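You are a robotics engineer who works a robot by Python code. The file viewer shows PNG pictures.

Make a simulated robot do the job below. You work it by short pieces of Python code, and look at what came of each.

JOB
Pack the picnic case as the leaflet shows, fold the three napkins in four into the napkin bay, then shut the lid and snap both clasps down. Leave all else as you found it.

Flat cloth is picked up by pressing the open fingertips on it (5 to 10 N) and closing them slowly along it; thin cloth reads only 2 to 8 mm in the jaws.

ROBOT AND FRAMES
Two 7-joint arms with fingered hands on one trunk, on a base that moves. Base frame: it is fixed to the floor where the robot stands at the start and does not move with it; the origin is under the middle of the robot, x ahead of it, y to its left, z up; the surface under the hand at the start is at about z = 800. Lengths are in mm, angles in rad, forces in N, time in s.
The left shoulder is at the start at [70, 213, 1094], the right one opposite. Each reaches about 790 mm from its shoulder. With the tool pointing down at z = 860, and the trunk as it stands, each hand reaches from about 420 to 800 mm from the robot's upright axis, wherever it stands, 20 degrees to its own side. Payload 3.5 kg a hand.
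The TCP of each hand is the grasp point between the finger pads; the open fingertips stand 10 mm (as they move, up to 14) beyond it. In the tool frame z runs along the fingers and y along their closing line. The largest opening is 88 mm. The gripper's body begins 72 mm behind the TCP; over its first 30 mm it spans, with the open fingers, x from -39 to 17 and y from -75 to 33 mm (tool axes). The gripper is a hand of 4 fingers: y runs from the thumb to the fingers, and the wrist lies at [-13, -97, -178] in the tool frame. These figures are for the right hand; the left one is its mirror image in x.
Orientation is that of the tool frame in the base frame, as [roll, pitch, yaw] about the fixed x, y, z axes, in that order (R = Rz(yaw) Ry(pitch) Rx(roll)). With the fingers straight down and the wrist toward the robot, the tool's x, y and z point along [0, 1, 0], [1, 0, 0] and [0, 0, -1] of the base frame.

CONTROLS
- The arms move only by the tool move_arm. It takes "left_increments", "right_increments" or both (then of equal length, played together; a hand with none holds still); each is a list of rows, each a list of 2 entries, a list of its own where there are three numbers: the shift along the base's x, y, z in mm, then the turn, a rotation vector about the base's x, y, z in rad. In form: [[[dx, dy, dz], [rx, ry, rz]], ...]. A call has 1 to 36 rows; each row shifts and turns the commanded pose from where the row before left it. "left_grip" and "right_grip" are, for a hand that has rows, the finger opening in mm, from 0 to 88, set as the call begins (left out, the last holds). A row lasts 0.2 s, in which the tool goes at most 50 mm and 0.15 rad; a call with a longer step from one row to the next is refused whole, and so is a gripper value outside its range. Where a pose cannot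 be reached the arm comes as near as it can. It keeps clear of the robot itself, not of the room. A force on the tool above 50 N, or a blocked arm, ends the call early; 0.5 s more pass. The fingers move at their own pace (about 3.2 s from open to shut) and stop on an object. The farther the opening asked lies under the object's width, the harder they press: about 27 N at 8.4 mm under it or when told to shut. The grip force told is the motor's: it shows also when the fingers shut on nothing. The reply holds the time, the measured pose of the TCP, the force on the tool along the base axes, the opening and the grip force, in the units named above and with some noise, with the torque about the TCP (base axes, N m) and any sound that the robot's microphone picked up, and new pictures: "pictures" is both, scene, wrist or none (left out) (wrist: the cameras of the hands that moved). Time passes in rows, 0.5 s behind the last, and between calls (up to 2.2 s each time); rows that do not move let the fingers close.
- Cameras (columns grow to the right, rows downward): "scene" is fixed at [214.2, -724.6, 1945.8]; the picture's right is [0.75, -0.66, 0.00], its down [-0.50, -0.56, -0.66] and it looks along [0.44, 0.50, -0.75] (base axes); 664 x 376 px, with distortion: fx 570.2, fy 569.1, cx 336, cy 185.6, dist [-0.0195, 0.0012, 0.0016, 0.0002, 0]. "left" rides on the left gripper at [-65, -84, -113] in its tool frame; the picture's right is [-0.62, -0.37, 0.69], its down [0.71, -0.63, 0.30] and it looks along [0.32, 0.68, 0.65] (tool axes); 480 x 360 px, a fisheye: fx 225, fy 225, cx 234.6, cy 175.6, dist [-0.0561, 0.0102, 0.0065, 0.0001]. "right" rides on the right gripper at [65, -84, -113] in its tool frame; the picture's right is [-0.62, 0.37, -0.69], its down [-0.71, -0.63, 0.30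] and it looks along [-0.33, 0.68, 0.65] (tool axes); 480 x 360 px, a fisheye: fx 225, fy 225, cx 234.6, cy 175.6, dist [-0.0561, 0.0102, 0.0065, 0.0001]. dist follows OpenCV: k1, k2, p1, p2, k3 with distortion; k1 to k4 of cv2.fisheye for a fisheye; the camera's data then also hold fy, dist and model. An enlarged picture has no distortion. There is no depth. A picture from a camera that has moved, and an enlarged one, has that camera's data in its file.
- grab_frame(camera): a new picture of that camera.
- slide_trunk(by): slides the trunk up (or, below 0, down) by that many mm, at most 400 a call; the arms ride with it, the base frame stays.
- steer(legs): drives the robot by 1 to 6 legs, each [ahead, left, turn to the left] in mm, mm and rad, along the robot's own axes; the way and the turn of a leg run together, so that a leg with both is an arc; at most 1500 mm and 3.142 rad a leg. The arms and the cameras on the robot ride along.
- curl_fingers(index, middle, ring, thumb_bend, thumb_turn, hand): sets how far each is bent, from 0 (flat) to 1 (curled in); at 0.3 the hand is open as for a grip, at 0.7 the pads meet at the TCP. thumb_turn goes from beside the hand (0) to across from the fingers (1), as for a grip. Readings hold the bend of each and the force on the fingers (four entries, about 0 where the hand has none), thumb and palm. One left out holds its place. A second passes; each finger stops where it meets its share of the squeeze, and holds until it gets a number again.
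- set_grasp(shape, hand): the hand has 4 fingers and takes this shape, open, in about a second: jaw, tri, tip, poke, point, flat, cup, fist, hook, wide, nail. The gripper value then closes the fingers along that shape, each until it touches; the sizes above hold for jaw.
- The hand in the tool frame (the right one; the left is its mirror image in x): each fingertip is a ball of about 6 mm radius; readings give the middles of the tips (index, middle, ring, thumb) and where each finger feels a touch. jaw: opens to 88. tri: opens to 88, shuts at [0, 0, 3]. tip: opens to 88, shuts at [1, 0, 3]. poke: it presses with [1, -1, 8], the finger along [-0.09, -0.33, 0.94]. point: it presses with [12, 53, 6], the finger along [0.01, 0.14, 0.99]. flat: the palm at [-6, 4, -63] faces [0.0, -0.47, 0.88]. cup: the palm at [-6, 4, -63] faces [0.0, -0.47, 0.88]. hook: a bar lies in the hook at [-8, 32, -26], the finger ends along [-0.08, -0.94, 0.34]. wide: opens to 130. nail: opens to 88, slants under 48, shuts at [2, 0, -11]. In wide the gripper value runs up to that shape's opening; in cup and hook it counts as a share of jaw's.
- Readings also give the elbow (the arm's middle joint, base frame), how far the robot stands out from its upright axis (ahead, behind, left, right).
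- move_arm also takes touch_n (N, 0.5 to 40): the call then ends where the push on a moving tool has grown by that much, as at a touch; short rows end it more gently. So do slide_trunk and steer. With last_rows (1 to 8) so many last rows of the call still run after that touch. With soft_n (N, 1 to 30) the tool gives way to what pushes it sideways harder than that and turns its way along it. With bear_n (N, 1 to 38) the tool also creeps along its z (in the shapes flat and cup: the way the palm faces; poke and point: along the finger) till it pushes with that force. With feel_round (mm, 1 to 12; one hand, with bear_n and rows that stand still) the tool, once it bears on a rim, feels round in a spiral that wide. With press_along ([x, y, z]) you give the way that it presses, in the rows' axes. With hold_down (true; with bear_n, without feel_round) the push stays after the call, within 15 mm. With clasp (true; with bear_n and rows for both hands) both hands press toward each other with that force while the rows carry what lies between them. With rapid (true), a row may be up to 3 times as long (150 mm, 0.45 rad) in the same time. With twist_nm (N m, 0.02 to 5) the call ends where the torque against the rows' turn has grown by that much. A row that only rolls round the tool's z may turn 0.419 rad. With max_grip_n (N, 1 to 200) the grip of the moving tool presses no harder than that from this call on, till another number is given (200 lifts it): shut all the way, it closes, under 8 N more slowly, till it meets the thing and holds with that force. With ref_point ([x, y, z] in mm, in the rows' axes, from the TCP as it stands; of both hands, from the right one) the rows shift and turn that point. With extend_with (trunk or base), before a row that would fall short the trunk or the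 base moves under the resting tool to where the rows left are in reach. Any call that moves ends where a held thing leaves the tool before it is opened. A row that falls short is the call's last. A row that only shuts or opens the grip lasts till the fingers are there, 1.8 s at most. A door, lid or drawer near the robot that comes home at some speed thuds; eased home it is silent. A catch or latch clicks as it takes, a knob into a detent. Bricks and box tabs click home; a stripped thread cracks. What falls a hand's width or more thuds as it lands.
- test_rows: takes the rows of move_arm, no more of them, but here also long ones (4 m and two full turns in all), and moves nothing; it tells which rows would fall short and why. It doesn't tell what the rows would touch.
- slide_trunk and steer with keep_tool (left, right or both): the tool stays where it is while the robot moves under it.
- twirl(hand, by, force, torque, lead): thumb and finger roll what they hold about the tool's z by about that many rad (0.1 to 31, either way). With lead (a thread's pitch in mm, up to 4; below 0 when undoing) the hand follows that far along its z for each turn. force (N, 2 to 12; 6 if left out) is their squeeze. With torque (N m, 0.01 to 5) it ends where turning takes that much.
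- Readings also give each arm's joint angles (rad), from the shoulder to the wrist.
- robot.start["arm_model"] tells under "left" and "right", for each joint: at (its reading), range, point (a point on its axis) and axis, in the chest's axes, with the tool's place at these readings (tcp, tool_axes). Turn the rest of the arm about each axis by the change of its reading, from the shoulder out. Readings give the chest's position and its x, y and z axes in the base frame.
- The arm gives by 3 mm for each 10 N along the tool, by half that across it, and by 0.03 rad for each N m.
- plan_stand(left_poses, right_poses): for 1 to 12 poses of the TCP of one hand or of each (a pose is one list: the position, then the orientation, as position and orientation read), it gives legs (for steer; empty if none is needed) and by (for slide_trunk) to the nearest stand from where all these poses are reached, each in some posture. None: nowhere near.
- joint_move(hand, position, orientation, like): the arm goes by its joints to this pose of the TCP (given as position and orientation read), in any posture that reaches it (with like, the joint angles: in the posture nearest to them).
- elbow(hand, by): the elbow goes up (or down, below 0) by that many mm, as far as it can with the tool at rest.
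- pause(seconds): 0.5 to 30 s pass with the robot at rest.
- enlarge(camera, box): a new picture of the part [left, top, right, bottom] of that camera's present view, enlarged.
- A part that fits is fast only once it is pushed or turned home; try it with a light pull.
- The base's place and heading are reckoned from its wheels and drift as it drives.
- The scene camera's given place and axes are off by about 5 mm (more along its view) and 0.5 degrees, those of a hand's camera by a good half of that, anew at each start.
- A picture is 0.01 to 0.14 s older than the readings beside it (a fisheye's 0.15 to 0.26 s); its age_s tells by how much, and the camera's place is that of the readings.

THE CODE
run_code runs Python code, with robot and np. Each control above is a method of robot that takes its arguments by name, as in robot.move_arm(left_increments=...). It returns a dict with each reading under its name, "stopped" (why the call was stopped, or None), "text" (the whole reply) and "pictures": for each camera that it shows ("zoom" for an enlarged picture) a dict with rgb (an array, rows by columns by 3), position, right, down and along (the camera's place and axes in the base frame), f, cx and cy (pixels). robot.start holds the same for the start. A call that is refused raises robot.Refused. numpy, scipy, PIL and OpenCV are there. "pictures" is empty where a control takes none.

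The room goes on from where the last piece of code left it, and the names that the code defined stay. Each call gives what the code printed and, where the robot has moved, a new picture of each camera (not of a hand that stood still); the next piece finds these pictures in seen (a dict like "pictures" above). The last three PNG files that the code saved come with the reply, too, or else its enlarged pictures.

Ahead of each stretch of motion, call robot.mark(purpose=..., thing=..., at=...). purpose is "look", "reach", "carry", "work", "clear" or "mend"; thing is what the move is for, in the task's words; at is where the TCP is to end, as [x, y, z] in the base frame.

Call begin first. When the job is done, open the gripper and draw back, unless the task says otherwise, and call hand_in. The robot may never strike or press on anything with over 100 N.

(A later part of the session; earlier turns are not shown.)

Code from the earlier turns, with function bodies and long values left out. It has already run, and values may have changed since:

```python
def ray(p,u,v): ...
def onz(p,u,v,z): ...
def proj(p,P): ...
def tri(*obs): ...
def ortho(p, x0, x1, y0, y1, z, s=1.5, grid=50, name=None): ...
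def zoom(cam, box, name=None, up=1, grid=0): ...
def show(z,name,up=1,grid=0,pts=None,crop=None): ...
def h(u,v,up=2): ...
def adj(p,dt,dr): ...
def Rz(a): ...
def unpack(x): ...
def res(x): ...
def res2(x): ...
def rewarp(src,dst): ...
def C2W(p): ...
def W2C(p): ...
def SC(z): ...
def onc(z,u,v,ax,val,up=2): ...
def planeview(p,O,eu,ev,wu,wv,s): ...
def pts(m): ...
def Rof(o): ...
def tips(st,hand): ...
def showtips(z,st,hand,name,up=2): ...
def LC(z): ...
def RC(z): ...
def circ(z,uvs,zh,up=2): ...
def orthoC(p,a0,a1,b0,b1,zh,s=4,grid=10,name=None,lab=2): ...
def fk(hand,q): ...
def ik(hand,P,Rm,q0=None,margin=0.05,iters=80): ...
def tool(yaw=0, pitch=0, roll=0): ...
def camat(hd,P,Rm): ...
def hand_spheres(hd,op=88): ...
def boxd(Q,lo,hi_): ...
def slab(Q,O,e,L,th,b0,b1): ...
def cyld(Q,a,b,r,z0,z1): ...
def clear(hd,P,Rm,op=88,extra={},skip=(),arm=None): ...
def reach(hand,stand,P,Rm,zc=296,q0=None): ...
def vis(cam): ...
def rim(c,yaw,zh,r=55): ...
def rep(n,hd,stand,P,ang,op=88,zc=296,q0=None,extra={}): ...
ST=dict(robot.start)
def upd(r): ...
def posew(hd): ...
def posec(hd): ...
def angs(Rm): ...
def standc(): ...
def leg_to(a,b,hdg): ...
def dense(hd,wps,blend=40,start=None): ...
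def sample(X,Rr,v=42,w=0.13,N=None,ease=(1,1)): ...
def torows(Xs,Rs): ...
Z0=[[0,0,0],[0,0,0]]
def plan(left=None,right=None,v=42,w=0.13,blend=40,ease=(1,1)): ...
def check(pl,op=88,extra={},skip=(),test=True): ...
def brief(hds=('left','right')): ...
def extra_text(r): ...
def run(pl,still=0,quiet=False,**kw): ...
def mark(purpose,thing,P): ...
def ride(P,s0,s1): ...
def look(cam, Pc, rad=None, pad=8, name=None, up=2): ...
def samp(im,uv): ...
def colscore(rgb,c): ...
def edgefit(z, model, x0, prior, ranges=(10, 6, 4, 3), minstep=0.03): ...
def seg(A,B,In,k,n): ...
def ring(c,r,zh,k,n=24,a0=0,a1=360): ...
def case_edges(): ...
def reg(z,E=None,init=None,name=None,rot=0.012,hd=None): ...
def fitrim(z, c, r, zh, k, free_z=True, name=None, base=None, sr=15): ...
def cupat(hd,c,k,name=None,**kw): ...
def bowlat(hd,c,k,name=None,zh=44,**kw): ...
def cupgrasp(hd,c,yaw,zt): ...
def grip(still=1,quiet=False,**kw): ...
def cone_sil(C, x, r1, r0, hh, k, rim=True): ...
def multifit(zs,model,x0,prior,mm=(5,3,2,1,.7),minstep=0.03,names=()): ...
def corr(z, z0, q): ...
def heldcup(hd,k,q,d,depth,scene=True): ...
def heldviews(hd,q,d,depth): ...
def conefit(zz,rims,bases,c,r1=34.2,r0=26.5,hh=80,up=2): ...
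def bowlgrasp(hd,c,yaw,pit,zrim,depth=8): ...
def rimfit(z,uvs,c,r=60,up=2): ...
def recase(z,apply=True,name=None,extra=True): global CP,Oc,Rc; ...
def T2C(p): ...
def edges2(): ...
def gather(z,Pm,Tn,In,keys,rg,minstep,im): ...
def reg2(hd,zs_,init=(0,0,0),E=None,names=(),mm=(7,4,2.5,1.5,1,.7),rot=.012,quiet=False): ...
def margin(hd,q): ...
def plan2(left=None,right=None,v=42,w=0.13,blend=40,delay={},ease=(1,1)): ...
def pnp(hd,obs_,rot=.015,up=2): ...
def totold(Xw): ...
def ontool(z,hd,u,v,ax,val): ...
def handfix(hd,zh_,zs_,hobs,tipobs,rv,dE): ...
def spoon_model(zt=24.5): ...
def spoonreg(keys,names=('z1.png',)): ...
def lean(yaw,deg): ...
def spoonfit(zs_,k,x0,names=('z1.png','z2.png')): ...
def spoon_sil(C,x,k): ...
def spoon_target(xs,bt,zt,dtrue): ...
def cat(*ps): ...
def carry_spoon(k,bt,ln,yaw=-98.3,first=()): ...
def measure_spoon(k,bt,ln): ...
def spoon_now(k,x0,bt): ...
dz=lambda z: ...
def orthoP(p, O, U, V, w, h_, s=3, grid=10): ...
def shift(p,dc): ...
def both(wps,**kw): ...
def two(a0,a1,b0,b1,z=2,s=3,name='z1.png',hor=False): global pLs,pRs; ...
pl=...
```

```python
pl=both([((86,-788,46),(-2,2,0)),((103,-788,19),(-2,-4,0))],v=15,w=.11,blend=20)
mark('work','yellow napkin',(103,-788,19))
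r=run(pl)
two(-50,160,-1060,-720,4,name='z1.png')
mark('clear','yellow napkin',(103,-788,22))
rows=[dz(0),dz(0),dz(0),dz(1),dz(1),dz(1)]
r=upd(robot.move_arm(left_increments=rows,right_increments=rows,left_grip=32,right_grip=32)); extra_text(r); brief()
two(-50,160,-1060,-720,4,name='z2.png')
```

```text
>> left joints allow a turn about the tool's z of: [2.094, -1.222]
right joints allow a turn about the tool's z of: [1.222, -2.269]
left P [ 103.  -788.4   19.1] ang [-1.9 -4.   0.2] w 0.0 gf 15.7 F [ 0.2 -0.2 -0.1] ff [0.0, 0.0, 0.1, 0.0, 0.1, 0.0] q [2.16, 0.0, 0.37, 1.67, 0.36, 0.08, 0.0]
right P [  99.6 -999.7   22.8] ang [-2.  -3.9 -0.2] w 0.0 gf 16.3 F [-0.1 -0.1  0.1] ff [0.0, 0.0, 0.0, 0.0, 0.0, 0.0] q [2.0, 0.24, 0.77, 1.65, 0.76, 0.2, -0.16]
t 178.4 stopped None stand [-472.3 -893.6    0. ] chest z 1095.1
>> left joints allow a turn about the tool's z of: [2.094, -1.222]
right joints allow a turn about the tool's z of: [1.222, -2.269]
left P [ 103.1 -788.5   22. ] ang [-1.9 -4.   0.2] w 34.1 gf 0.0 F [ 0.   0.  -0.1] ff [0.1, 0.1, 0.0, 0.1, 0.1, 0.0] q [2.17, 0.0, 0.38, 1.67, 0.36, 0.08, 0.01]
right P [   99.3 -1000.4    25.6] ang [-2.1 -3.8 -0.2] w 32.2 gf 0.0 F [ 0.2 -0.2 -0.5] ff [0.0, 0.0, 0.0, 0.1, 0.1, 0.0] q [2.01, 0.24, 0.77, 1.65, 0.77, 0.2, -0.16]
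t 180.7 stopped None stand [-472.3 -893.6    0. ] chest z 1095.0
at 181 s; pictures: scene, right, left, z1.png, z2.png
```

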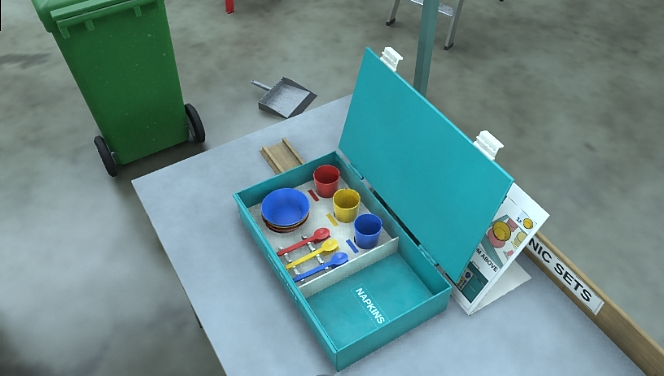

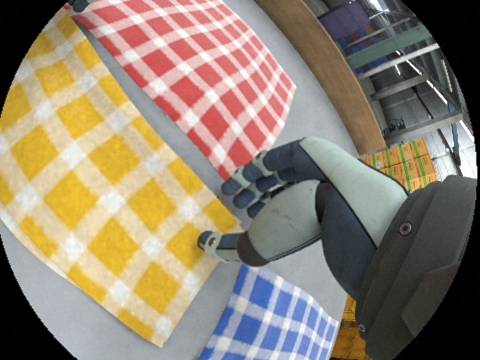

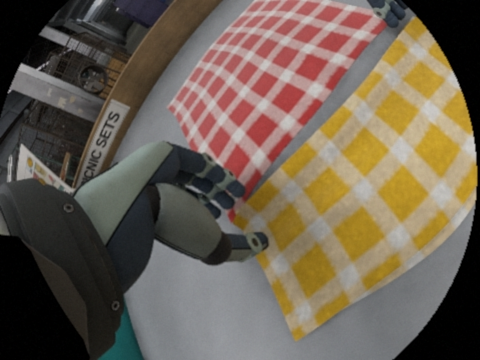

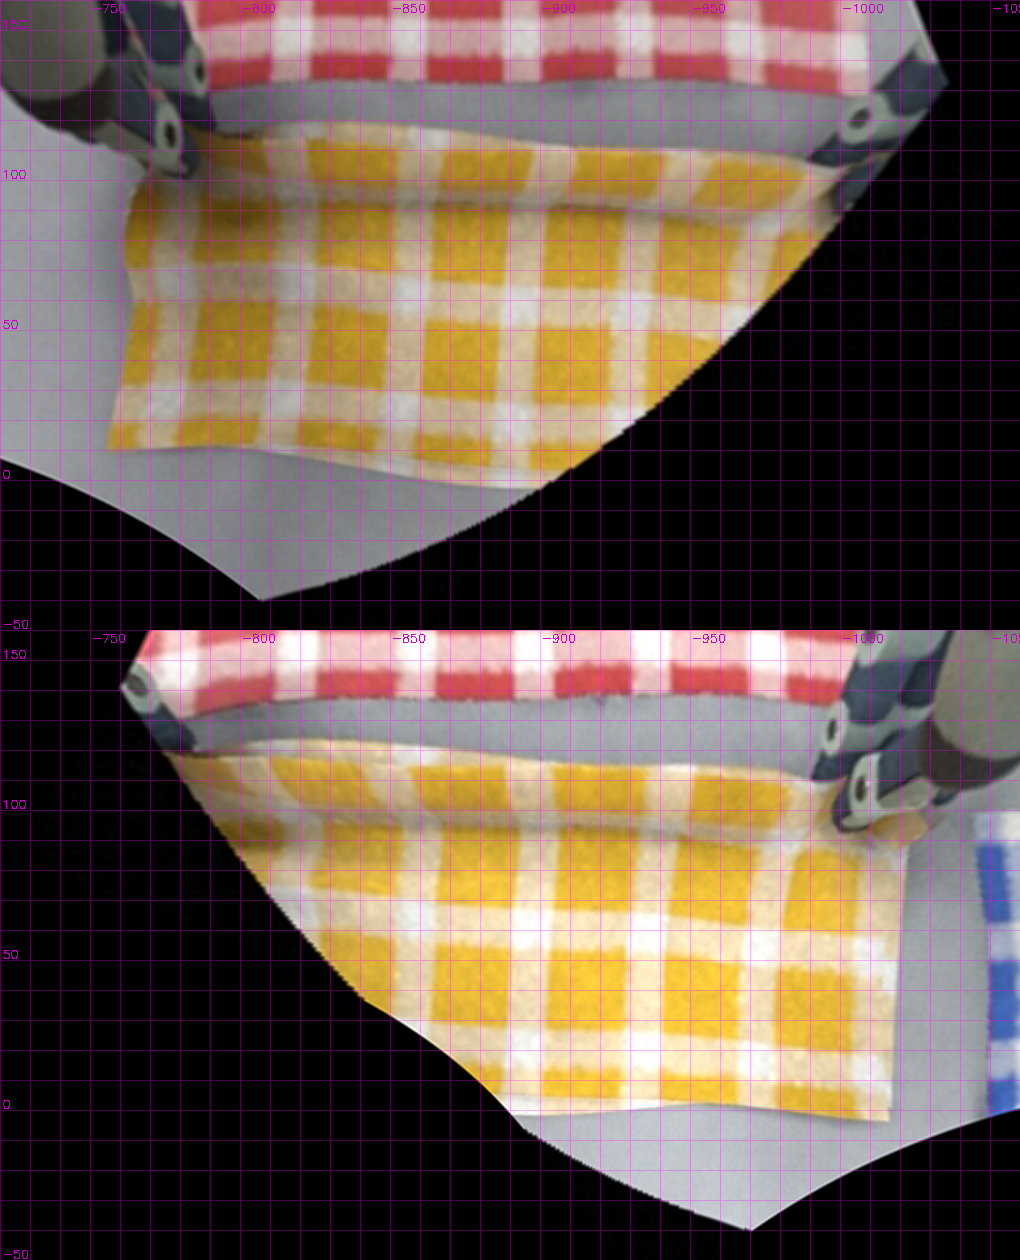

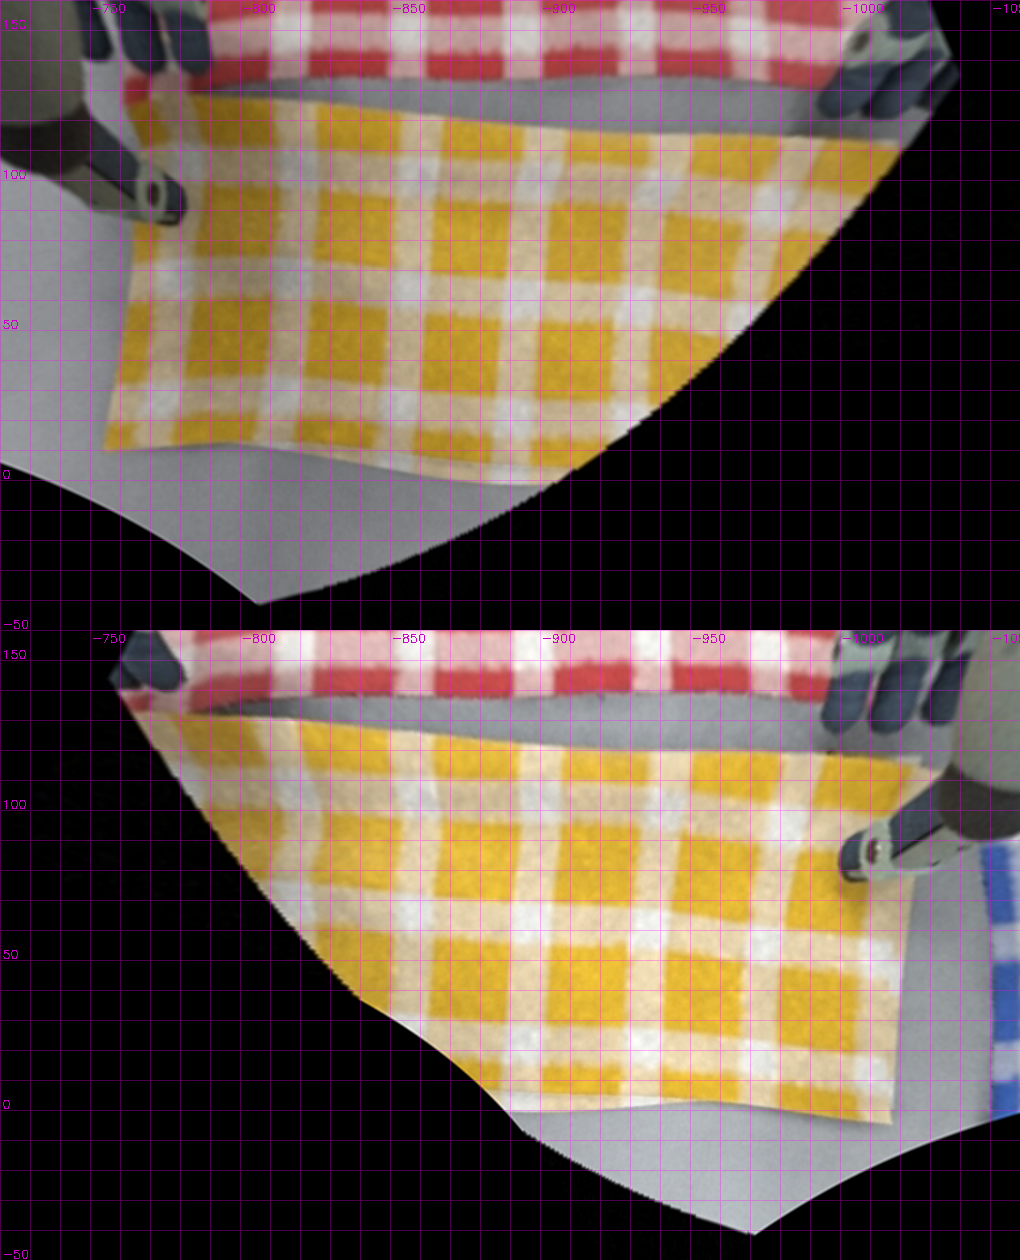

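```python
PL,RL=posec('left'); PR,RR=posec('right')
tgt=np.array([59,-885.5,27.])
pl=plan2(left=[(PL+[2,0,35],(-8,-2,0),20),((72,-862,62),(-72,0,0),25),(tgt,(-93.5,0,0))],right=[(PR+[2,0,45],RR,25),((-10,-1065,165),(0,0,0))],v=36,w=.145)
check(pl,53)
```

```text
left rows 13 ikerr 0 [1.97, 0.02, 0.29, 1.27, -0.46, -0.63, -1.24] {'table': (18, 0, 13), 'rightw': (254, 20, 1), 'front': (254, 22, 5), 'leaf': (290, 13, 1)}
right rows 13 ikerr 0 [2.52, 0.61, 0.81, 2.24, 0.96, 0.13, -0.08] {'table': (34, 4, 1), 'rightw': (428, 23, 1), 'front': (429, 23, 1), 'leaf': (492, 5, 1)}
every row is in reach
left fingertips at the last pose, as now bent (base frame): [[523.0, -763.0, 822.0], [537.0, -766.0, 822.0], [550.0, -770.0, 825.0], [539.0, -720.0, 823.0]]
right fingertips at the last pose, as now bent (base frame): [[455.0, -905.0, 959.0], [453.0, -919.0, 960.0], [450.0, -932.0, 963.0], [410.0, -902.0, 961.0]]
at 181 s; pictures: scene
```

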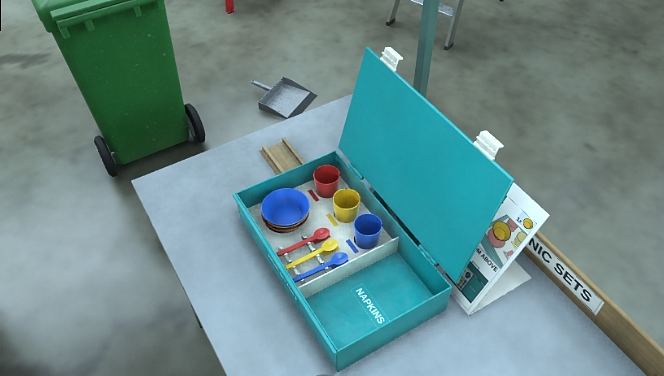

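```python
tgt=np.array([59,-885.5,32.])
pl=plan2(left=[(PL+[2,0,35],(-8,-2,0),20),((72,-862,62),(-72,0,0),25),(tgt,(-93.5,0,0))],right=[(PR+[2,0,45],RR,25),((-10,-1065,165),(0,0,0))],v=36,w=.145)
mark('reach','yellow napkin',tgt)
r=run(pl,left_grip=53,right_grip=50)
two(-40,160,-1050,-730,4)
zr=look('right',[(60,-890,10)],135,name='z2.png')
```

```text
>> left joints allow a turn about the tool's z of: [1.047, -2.094]
right joints allow a turn about the tool's z of: [2.094, -3.665]
left P [  59.  -885.6   32.5] ang [-93.6  -0.   -0.1] w 51.1 gf 0.1 F [-0.1 -0.   0. ] ff [0.0, 0.0, 0.1, 0.0, 0.0, 0.0] q [2.0, 0.03, 0.3, 1.33, -0.45, -0.62, -1.25]
right P [  -10.5 -1065.3   164.7] ang [ 0.1 -0.1  0.1] w 48.7 gf 0.0 F [ 0.2  0.3 -0.3] ff [0.1, 0.0, 0.1, 0.1, 0.0, 0.1] q [2.54, 0.62, 0.82, 2.27, 0.97, 0.13, -0.06]
t 183.8 stopped None stand [-472.3 -893.6    0. ] chest z 1095.5
at 184 s; pictures: scene, right, left, z1.png, z2.png
```

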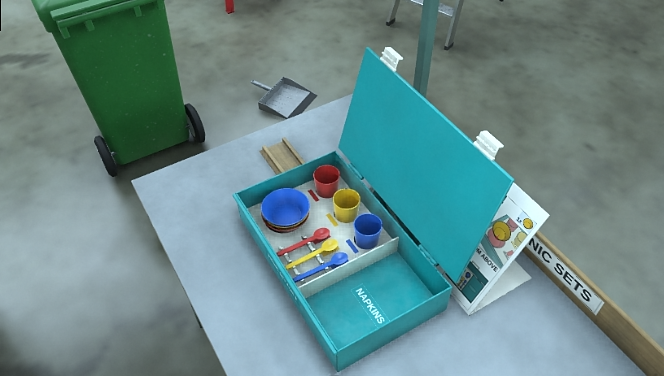

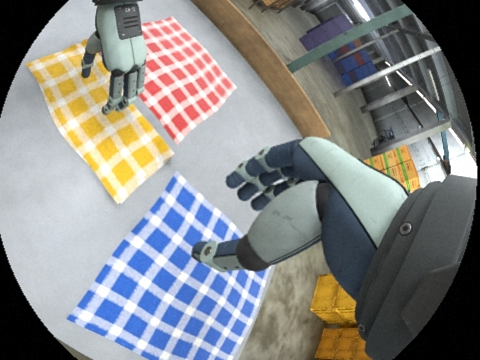

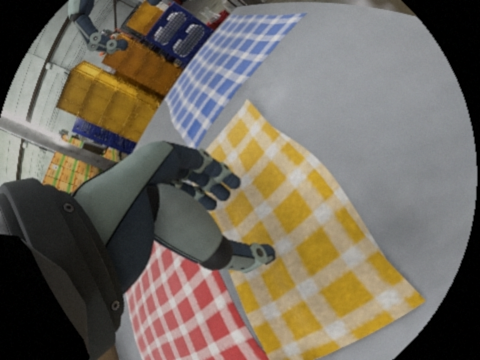

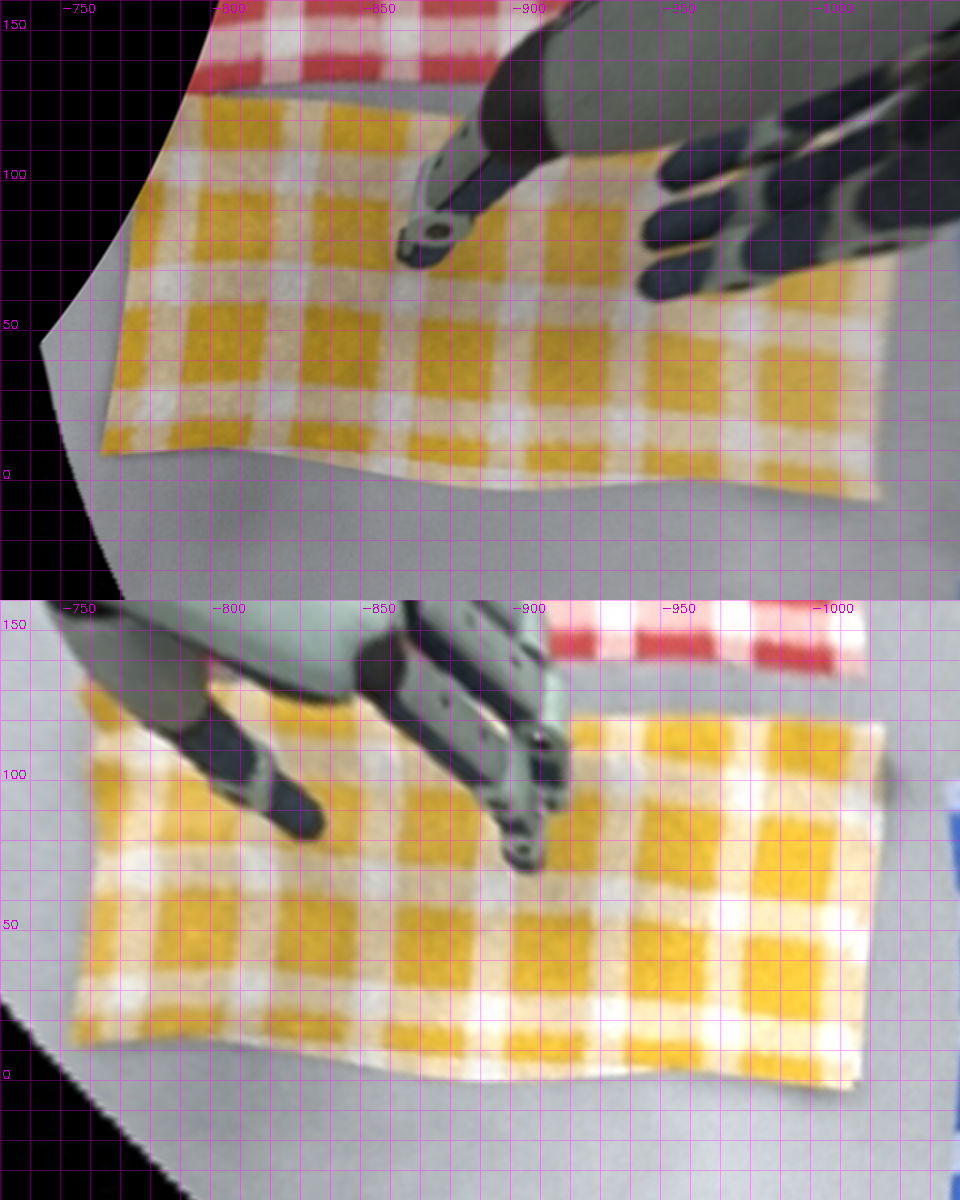

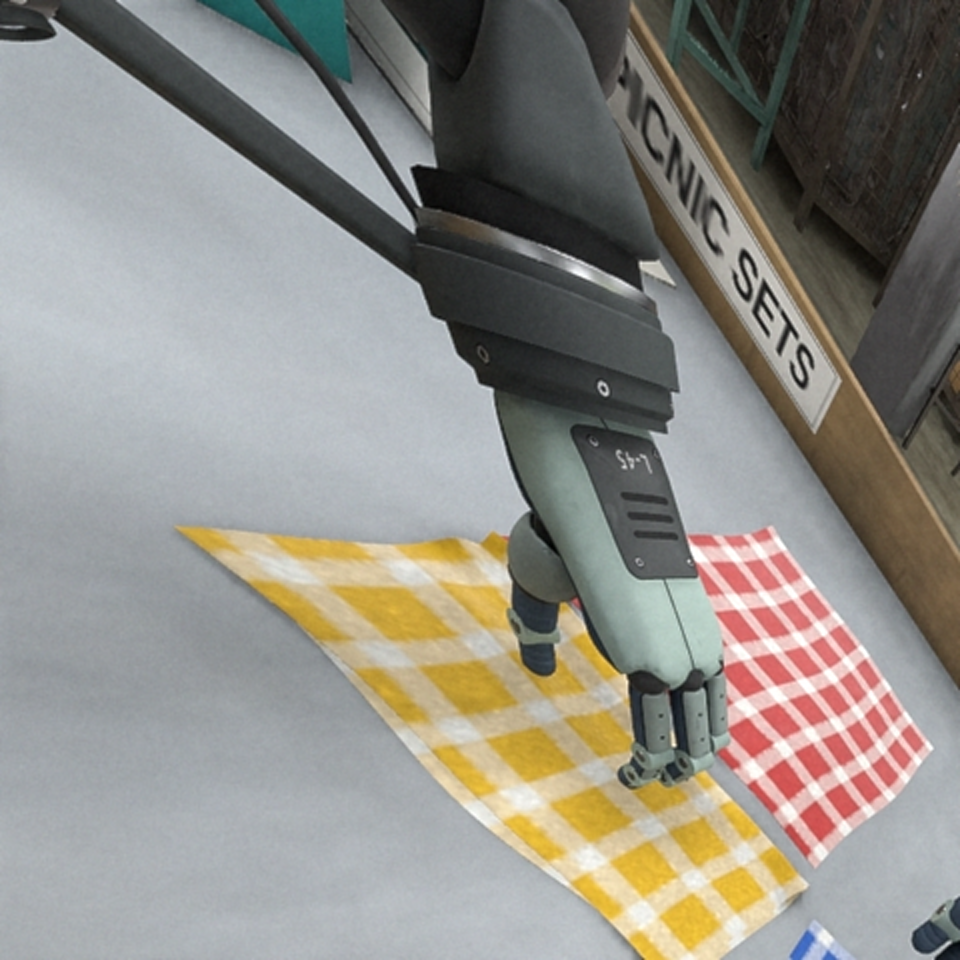

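```python
tgt=np.array([57,-894.5,17.])
mark('reach','yellow napkin',(57,-894.5,10))
pl=plan(left=[((57,-894.5,24),(-93.5,0,0),4),(tgt,)],v=10)
r=run(pl,quiet=True)
r=upd(robot.move_arm(left_increments=[dz(-2)]+[Z0]*3,bear_n=8)); brief(['left'])
two(-40,160,-1050,-730,4,name='z1.png')
mark('work','yellow napkin',posec('left')[0])
r=upd(robot.move_arm(left_increments=[Z0]*11,bear_n=8,left_grip=0,max_grip_n=16)); extra_text(r); brief(['left'])
two(-40,160,-1050,-730,4,name='z2.png')
zl=look('left',[posec('left')[0]],75,name='z3.png')
```

```text
>> left joints allow a turn about the tool's z of: [1.047, -2.094]
left P [  57.2 -895.6    7.7] ang [-93.6   0.2   0.1] w 55.9 gf 2.2 F [-1.7  1.6 13.1] ff [0.0, 0.0, 0.0, 0.0, 0.0, 0.1] q [1.94, 0.0, 0.3, 1.29, -0.44, -0.58, -1.26]
t 186.3 stopped None stand [-472.3 -893.6    0. ] chest z 1095.6
>> left joints allow a turn about the tool's z of: [1.047, -2.094]
left P [  57.3 -896.2    7.7] ang [-93.6   0.2  -0. ] w 6.0 gf 16.8 F [-0.1 -0.7  7.9] ff [0.0, 0.1, 0.0, 0.0, 0.1, 0.0] q [1.94, 0.0, 0.3, 1.29, -0.44, -0.58, -1.26]
t 189.0 stopped None stand [-472.3 -893.6    0. ] chest z 1095.6
at 189 s; pictures: scene, left, z1.png, z2.png, z3.png
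```

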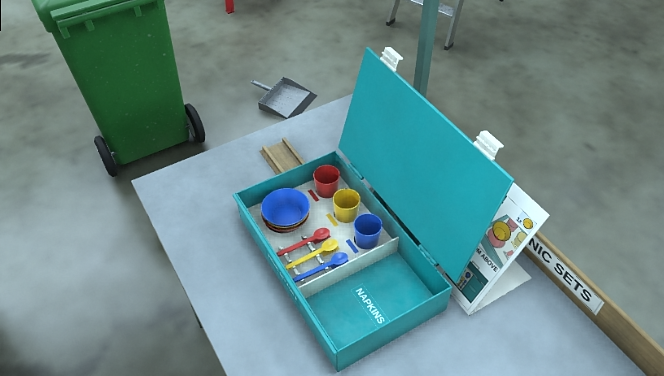

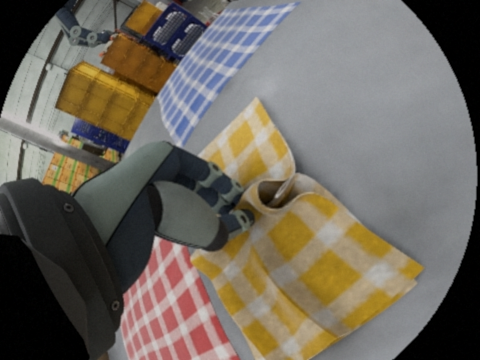

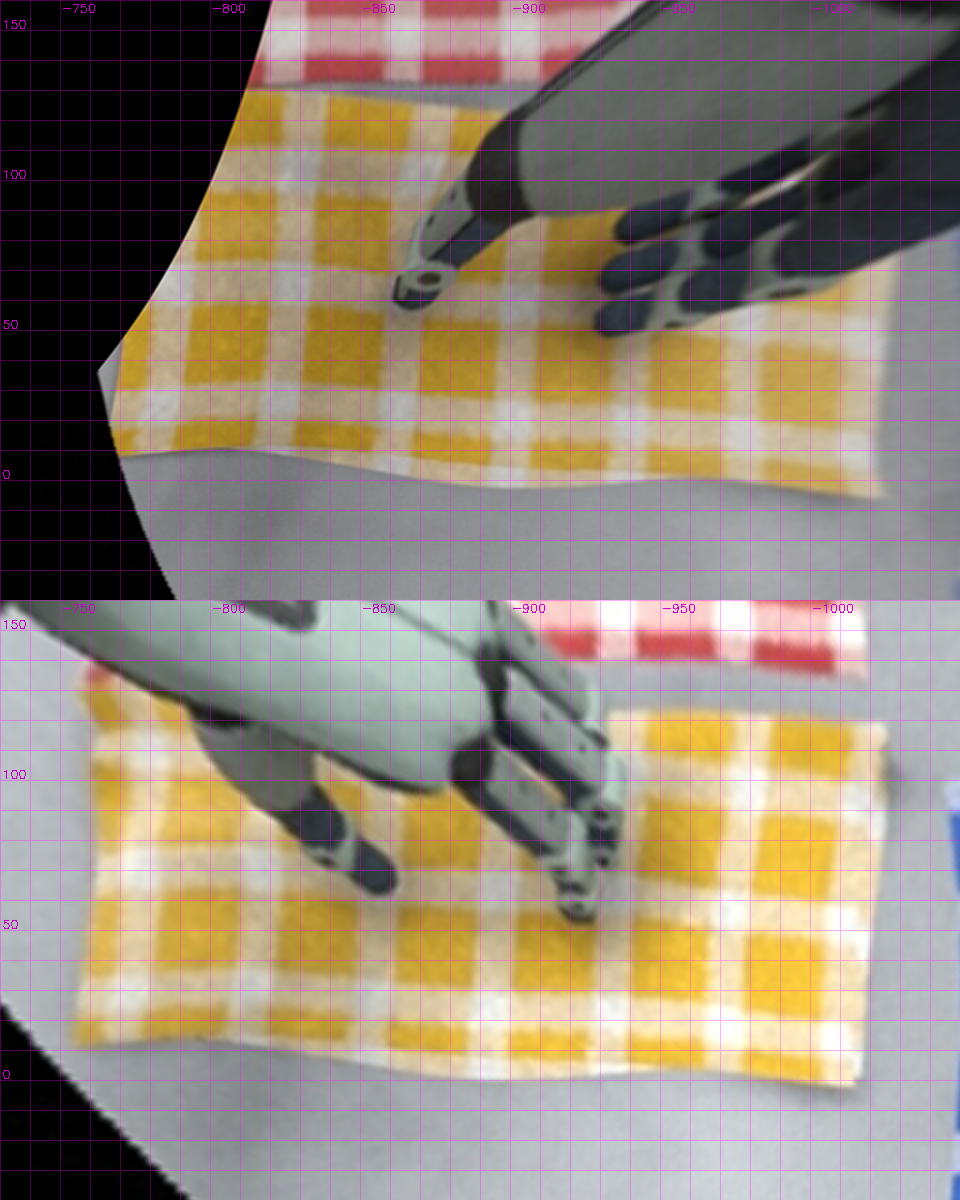

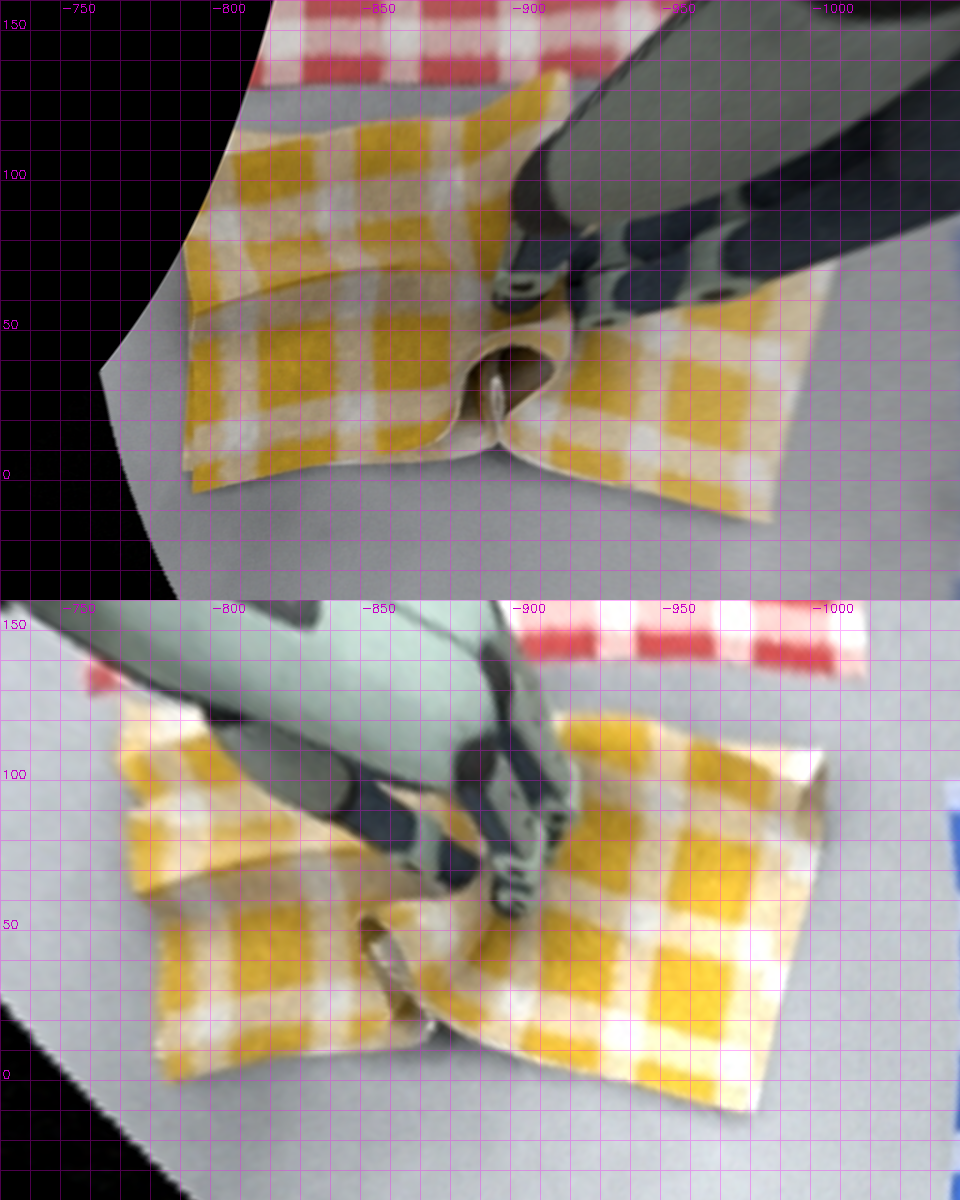

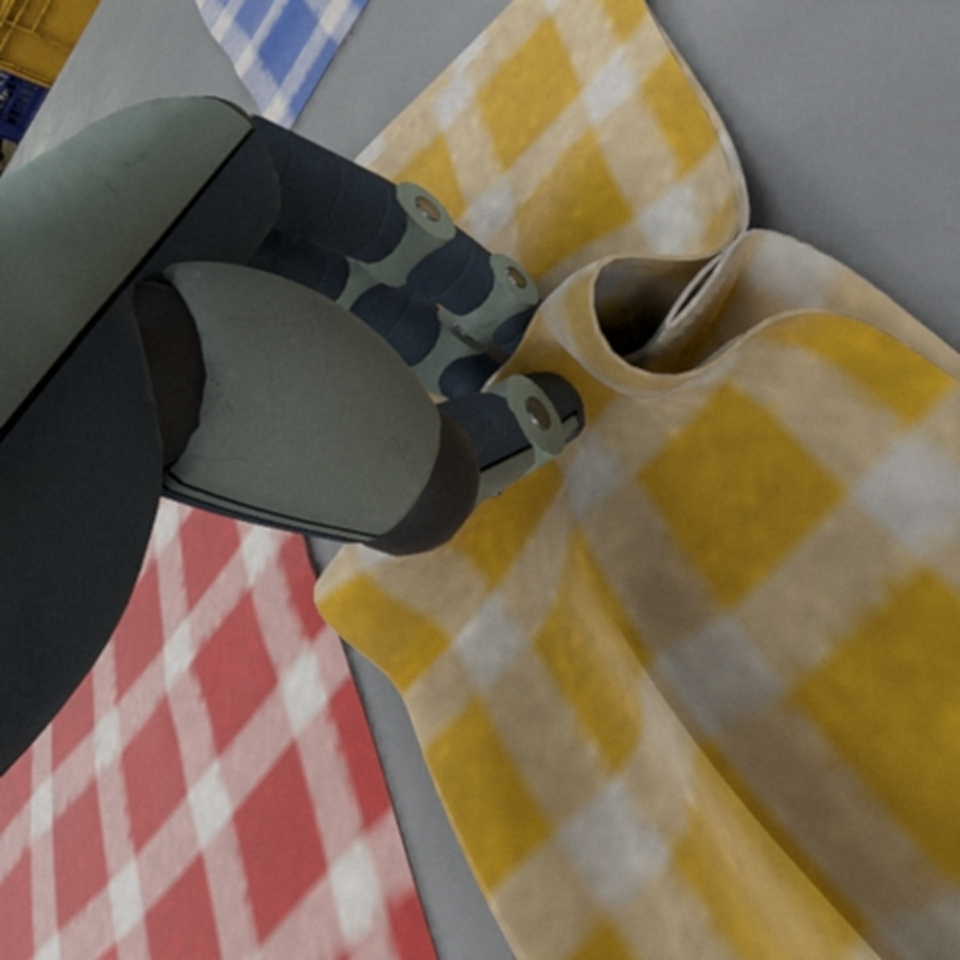

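```python
P,Rm=posec('left')
mark('work','yellow napkin',P+[0,0,125])
r=run(plan(left=[(P+[0,0,125],Rm)],v=20))
P,Rm=posec('left')
zr=look('right',[P+[0,0,-55]],95,name='z1.png'); zl=look('left',[P+[0,0,-55]],95,name='z2.png')
```

```text
>> left joints allow a turn about the tool's z of: [1.222, -1.571]
left P [  57.  -895.2  128.9] ang [-93.6   0.   -0.2] w 5.5 gf 15.8 F [-0.3 -0.2 -0.4] ff [0.0, 0.0, 0.0, 0.0, 0.0, 0.0] q [2.21, 0.05, 0.36, 1.37, -0.46, -0.74, -1.13]
t 191.0 stopped None stand [-472.3 -893.6    0. ] chest z 1095.6
at 192 s; pictures: scene, left, z1.png, z2.png
```

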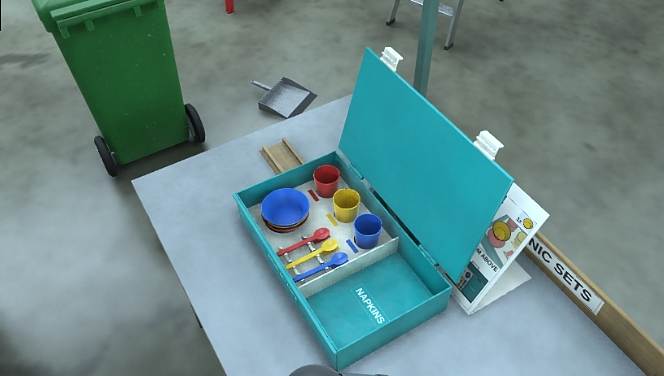

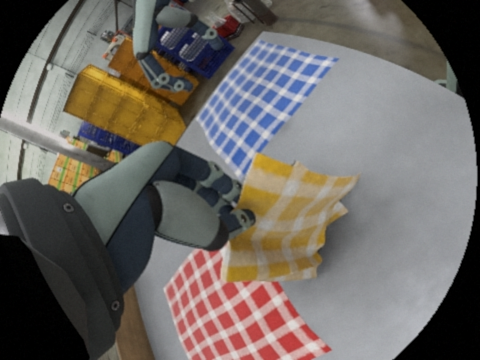

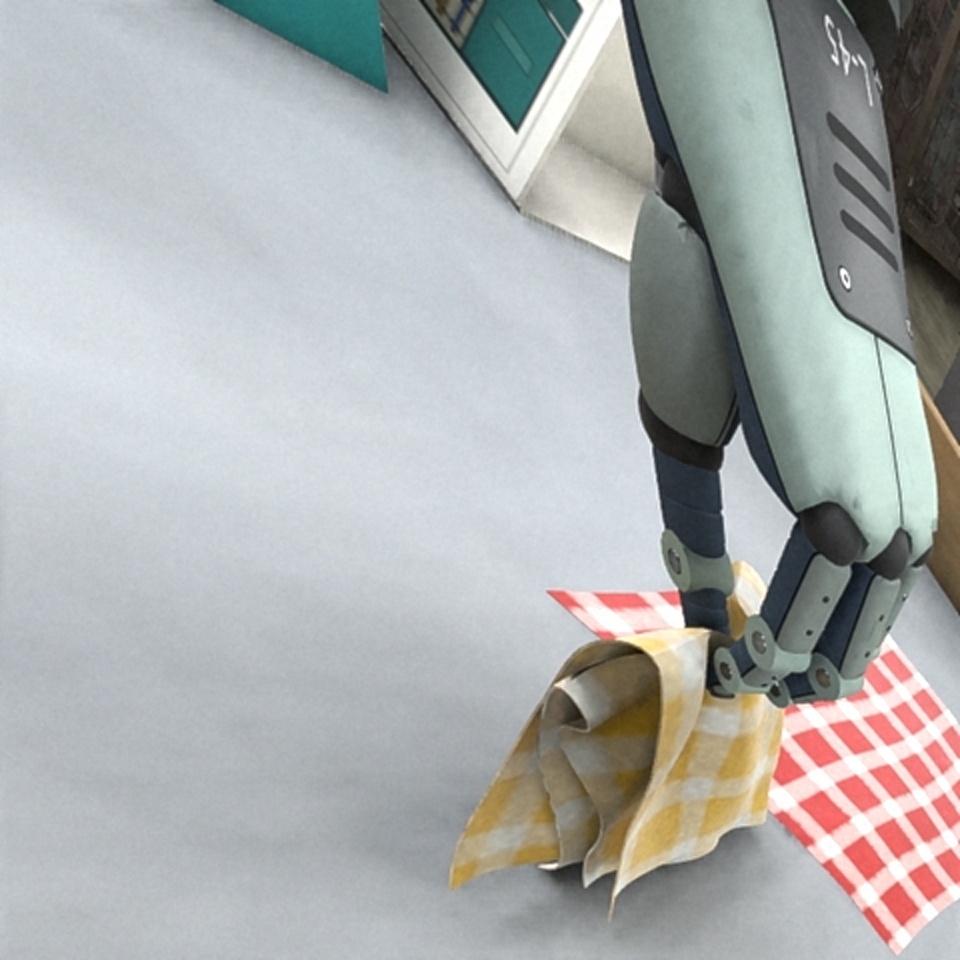

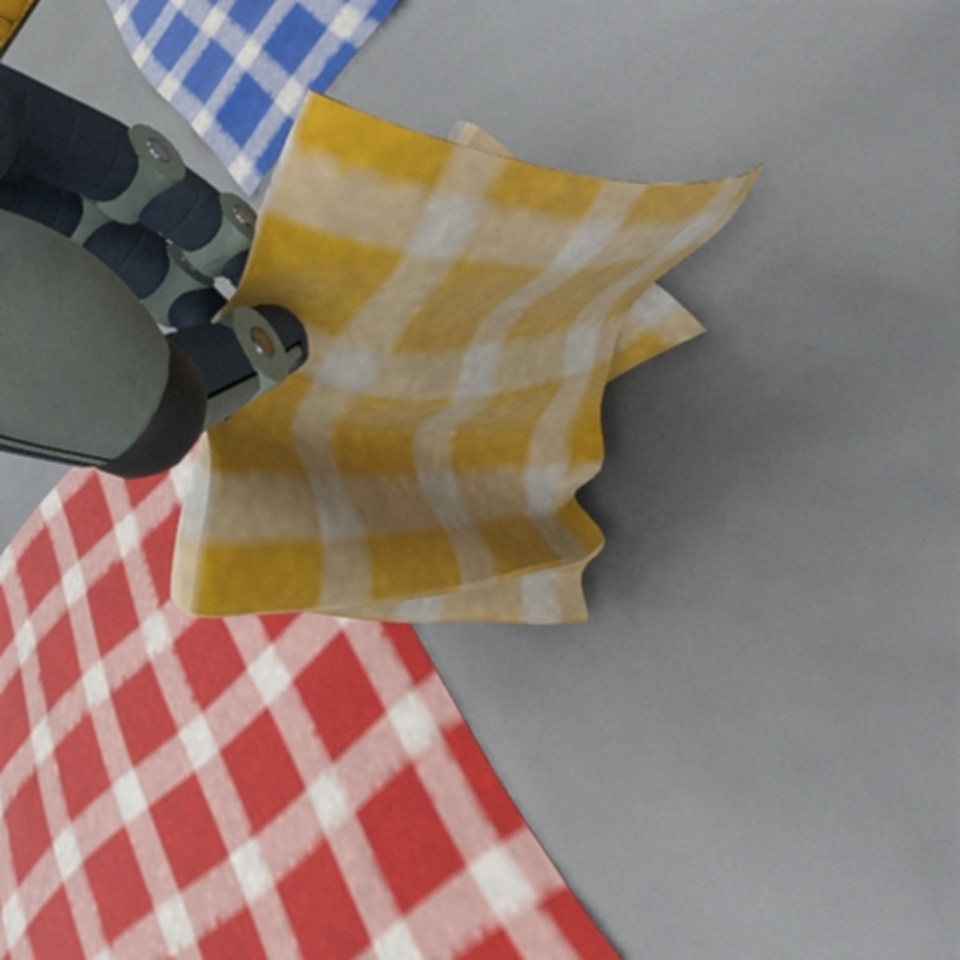

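```python
S2=np.array([-420,-810,0.]); q=np.array(ST['left_joint angles'])
for P_,an in[((70,-600,235),(-30,0,0)),((100,-391,235),(0,8,0)),((100,-391,100),(0,11,0)),((160,-391,92),(0,9,0)),((235,-391,30),(0,-4,0)),((240,-391,130),(0,0,0)),((260,-785,150),(0,0,0)),((260,-785,10),(0,0,0)),((20,-785,100),(0,11,0)),((155,-785,19),(0,-4,0)),((115,-885,10),(-90,0,0)),((115,-885,235),(-60,0,0))]:
    q=rep(str(P_),'left',S2,P_,an,30,q0=q)
q=np.array(ST['right_joint angles'])
for P_,an in[((260,-990,150),(0,0,0)),((260,-990,10),(0,0,0)),((20,-990,100),(0,11,0))]:
    q=rep(str(P_),'right',S2,P_,an,30,q0=q)
s0=standc(); Pb=ride((100,-391,235),S2,s0); print(Pb)
P,Rm=posec('left')
pl=plan(left=[((55,-850,215),(-75,0,0),50),((50,-600,238),(-20,4,0),50),(Pb,(0,8,0))],v=40,w=.13)
check(pl,6)
```

```text
(70, -600, 235) (-30, 0, 0) err 0 0.0 [2.9, 0.33, 0.02, 1.99, -0.06, -0.38, -0.64] {'rightw': (165, 0), 'front': (172, 0), 'table': (226, 0), 'lid': (237, 13)}
   (100, -391, 235) (0, 8, 0) err 0 0.0 [2.87, 0.4, -0.46, 1.8, -0.22, -0.25, -0.51] {'front': (148, 0), 'rightw': (157, 0), 'div': (182, 12), 'lid': (191, 5)}
   (100, -391, 100) (0, 11, 0) err 0 0.0 [2.59, 0.59, -0.41, 1.88, -0.31, 0.15, -0.69] {'front': (51, 2), 'div': (74, 12), 'rightw': (81, 4), 'table': (87, 0)}
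   (160, -391, 92) (0, 9, 0) err 0 0.0 [2.39, 0.55, -0.25, 1.61, -0.24, 0.02, -0.56] {'div': (70, 12), 'rightw': (77, 23), 'table': (80, 0), 'back': (83, 5)}
   (235, -391, 30) (0, -4, 0) err 0 0.0 [1.9, 0.46, -0.04, 0.9, -0.16, -0.44, -0.37] {'back': (-3, 6), 'table': (20, 4), 'lid': (26, 7), 'rightw': (38, 23)}
   (240, -391, 130) (0, 0, 0) err 0 0.0 [2.15, 0.45, -0.09, 1.02, -0.14, -0.49, -0.38] {'lid': (25, 5), 'back': (30, 4), 'rightw': (87, 4), 'div': (90, 12)}
   (260, -785, 150) (0, 0, 0) err 0 0.0 [2.13, -0.29, 0.23, 0.97, 0.29, -0.51, 0.13] {'table': (141, 0), 'leaf': (245, 13), 'lid': (265, 17), 'back': (272, 12)}
   (260, -785, 10) (0, 0, 0) err 0 0.0 [1.82, -0.32, 0.17, 0.88, 0.29, -0.29, 0.14] {'table': (1, 0), 'leaf': (224, 13), 'rightw': (241, 28), 'front': (246, 27)}
   (20, -785, 100) (0, 11, 0) err 0 0.0 [2.62, -0.35, 0.69, 2.25, 0.65, 0.36, 0.76] {'table': (87, 0), 'rightw': (268, 12), 'front': (270, 17), 'back': (352, 13)}
   (155, -785, 19) (0, -4, 0) err 0 0.0 [2.12, -0.26, 0.38, 1.5, 0.38, -0.05, 0.23] {'table': (9, 4), 'rightw': (250, 20), 'front': (255, 28), 'leaf': (257, 13)}
   (115, -885, 10) (-90, 0, 0) err 0 0.0 [1.87, -0.22, 0.22, 1.07, -0.56, -0.55, -0.95] {'table': (1, 0), 'rightw': (243, 27), 'front': (244, 27), 'back': (300, 22)}
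   (115, -885, 235) (-60, 0, 0) err 0 0.0 [2.51, -0.17, 0.38, 1.39, -0.34, -0.56, -0.4] {'table': (226, 0), 'lid': (376, 22), 'rightw': (383, 28), 'front': (384, 28)}
   (260, -990, 150) (0, 0, 0) err 0 0.0 [2.08, 0.27, 0.75, 1.11, 0.73, -0.21, -0.58] {'table': (141, 0), 'lid': (445, 23), 'rightw': (447, 23), 'leaf': (448, 23)}
   (260, -990, 10) (0, 0, 0) err 0 0.0 [1.8, 0.27, 0.72, 1.08, 0.55, -0.02, -0.57] {'table': (1, 0), 'leaf': (413, 23), 'rightw': (417, 23), 'back': (430, 23)}
   (20, -990, 100) (0, 11, 0) err 1 0.0 [2.2, 0.72, 0.94, 2.46, 1.16, 0.68, 0.08] {'table': (87, 0), 'front': (434, 23), 'rightw': (435, 23), 'leaf': (532, 5)}
[  47.5 -474.3  235. ]
left rows 15 ikerr 0 [2.92, 0.5, -0.36, 1.81, -0.07, -0.25, -0.59] {'rightw': (130, 0, 14), 'front': (134, 0, 15), 'table': (138, 12, 1), 'div': (224, 12, 15)}
every row is in reach
left fingertips at the last pose, as now bent (base frame): [[604.0, -343.0, 1032.0], [606.0, -327.0, 1031.0], [604.0, -314.0, 1034.0], [594.0, -336.0, 1033.0]]
at 192 s; pictures: scene
```

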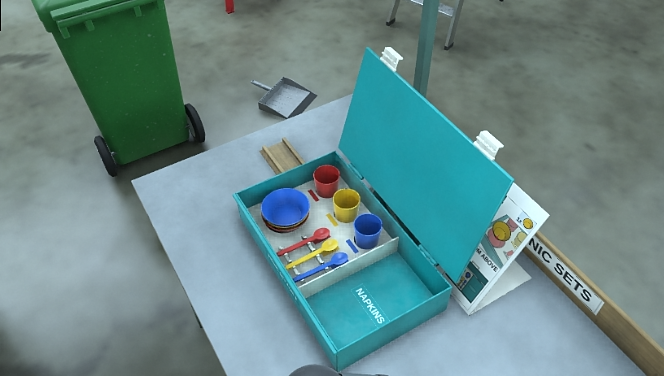

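```python
Pb=ride((82,-391,235),S2,s0)
pl=plan(left=[((52,-850,215),(-75,0,0),50),((40,-600,238),(-20,4,0),50),(Pb,(0,8,0))],v=40,w=.13)
mark('carry','yellow napkin',(82,-391,235))
r=run(pl)
r=upd(robot.steer(legs=[leg_to(*S2)])); extra_text(r); brief()
P,Rm=posec('left')
zs=look('scene',[P+[20,0,-90]],150,name='z1.png'); zl=look('left',[P+[0,0,-55]],110,name='z2.png')
```

```text
>> left joints allow a turn about the tool's z of: [1.571, -4.712]
left P [  28.8 -472.5  234.7] ang [0.1 7.7 0.1] w 5.3 gf 15.8 F [-0.1 -0.4 -0.4] ff [0.0, 0.1, 0.1, 0.0, 0.0, 0.0] q [2.94, 0.38, -0.53, 1.89, -0.25, -0.23, -0.54]
t 195.8 stopped None stand [-472.3 -893.6    0. ] chest z 1095.4
left P [  80.2 -389.1  235.2] ang [0.1 7.7 0.1] w 5.3 gf 15.8 F [-0.1 -0.2 -1. ] ff [0.1, 0.0, 0.0, 0.1, 0.1, 0.0] q [2.95, 0.38, -0.53, 1.89, -0.25, -0.23, -0.54]
right P [  41.6 -980.2  165.2] ang [ 0.1 -0.1 -0. ] w 48.7 gf 0.0 F [-0.3  0.2 -0.3] ff [0.0, 0.1, 0.1, 0.1, 0.0, 0.1] q [2.54, 0.62, 0.82, 2.26, 0.97, 0.13, -0.06]
t 197.6 stopped None stand [-418.9 -809.1    0.1] chest z 1095.4
at 199 s; pictures: scene, right, left, z1.png, z2.png
```

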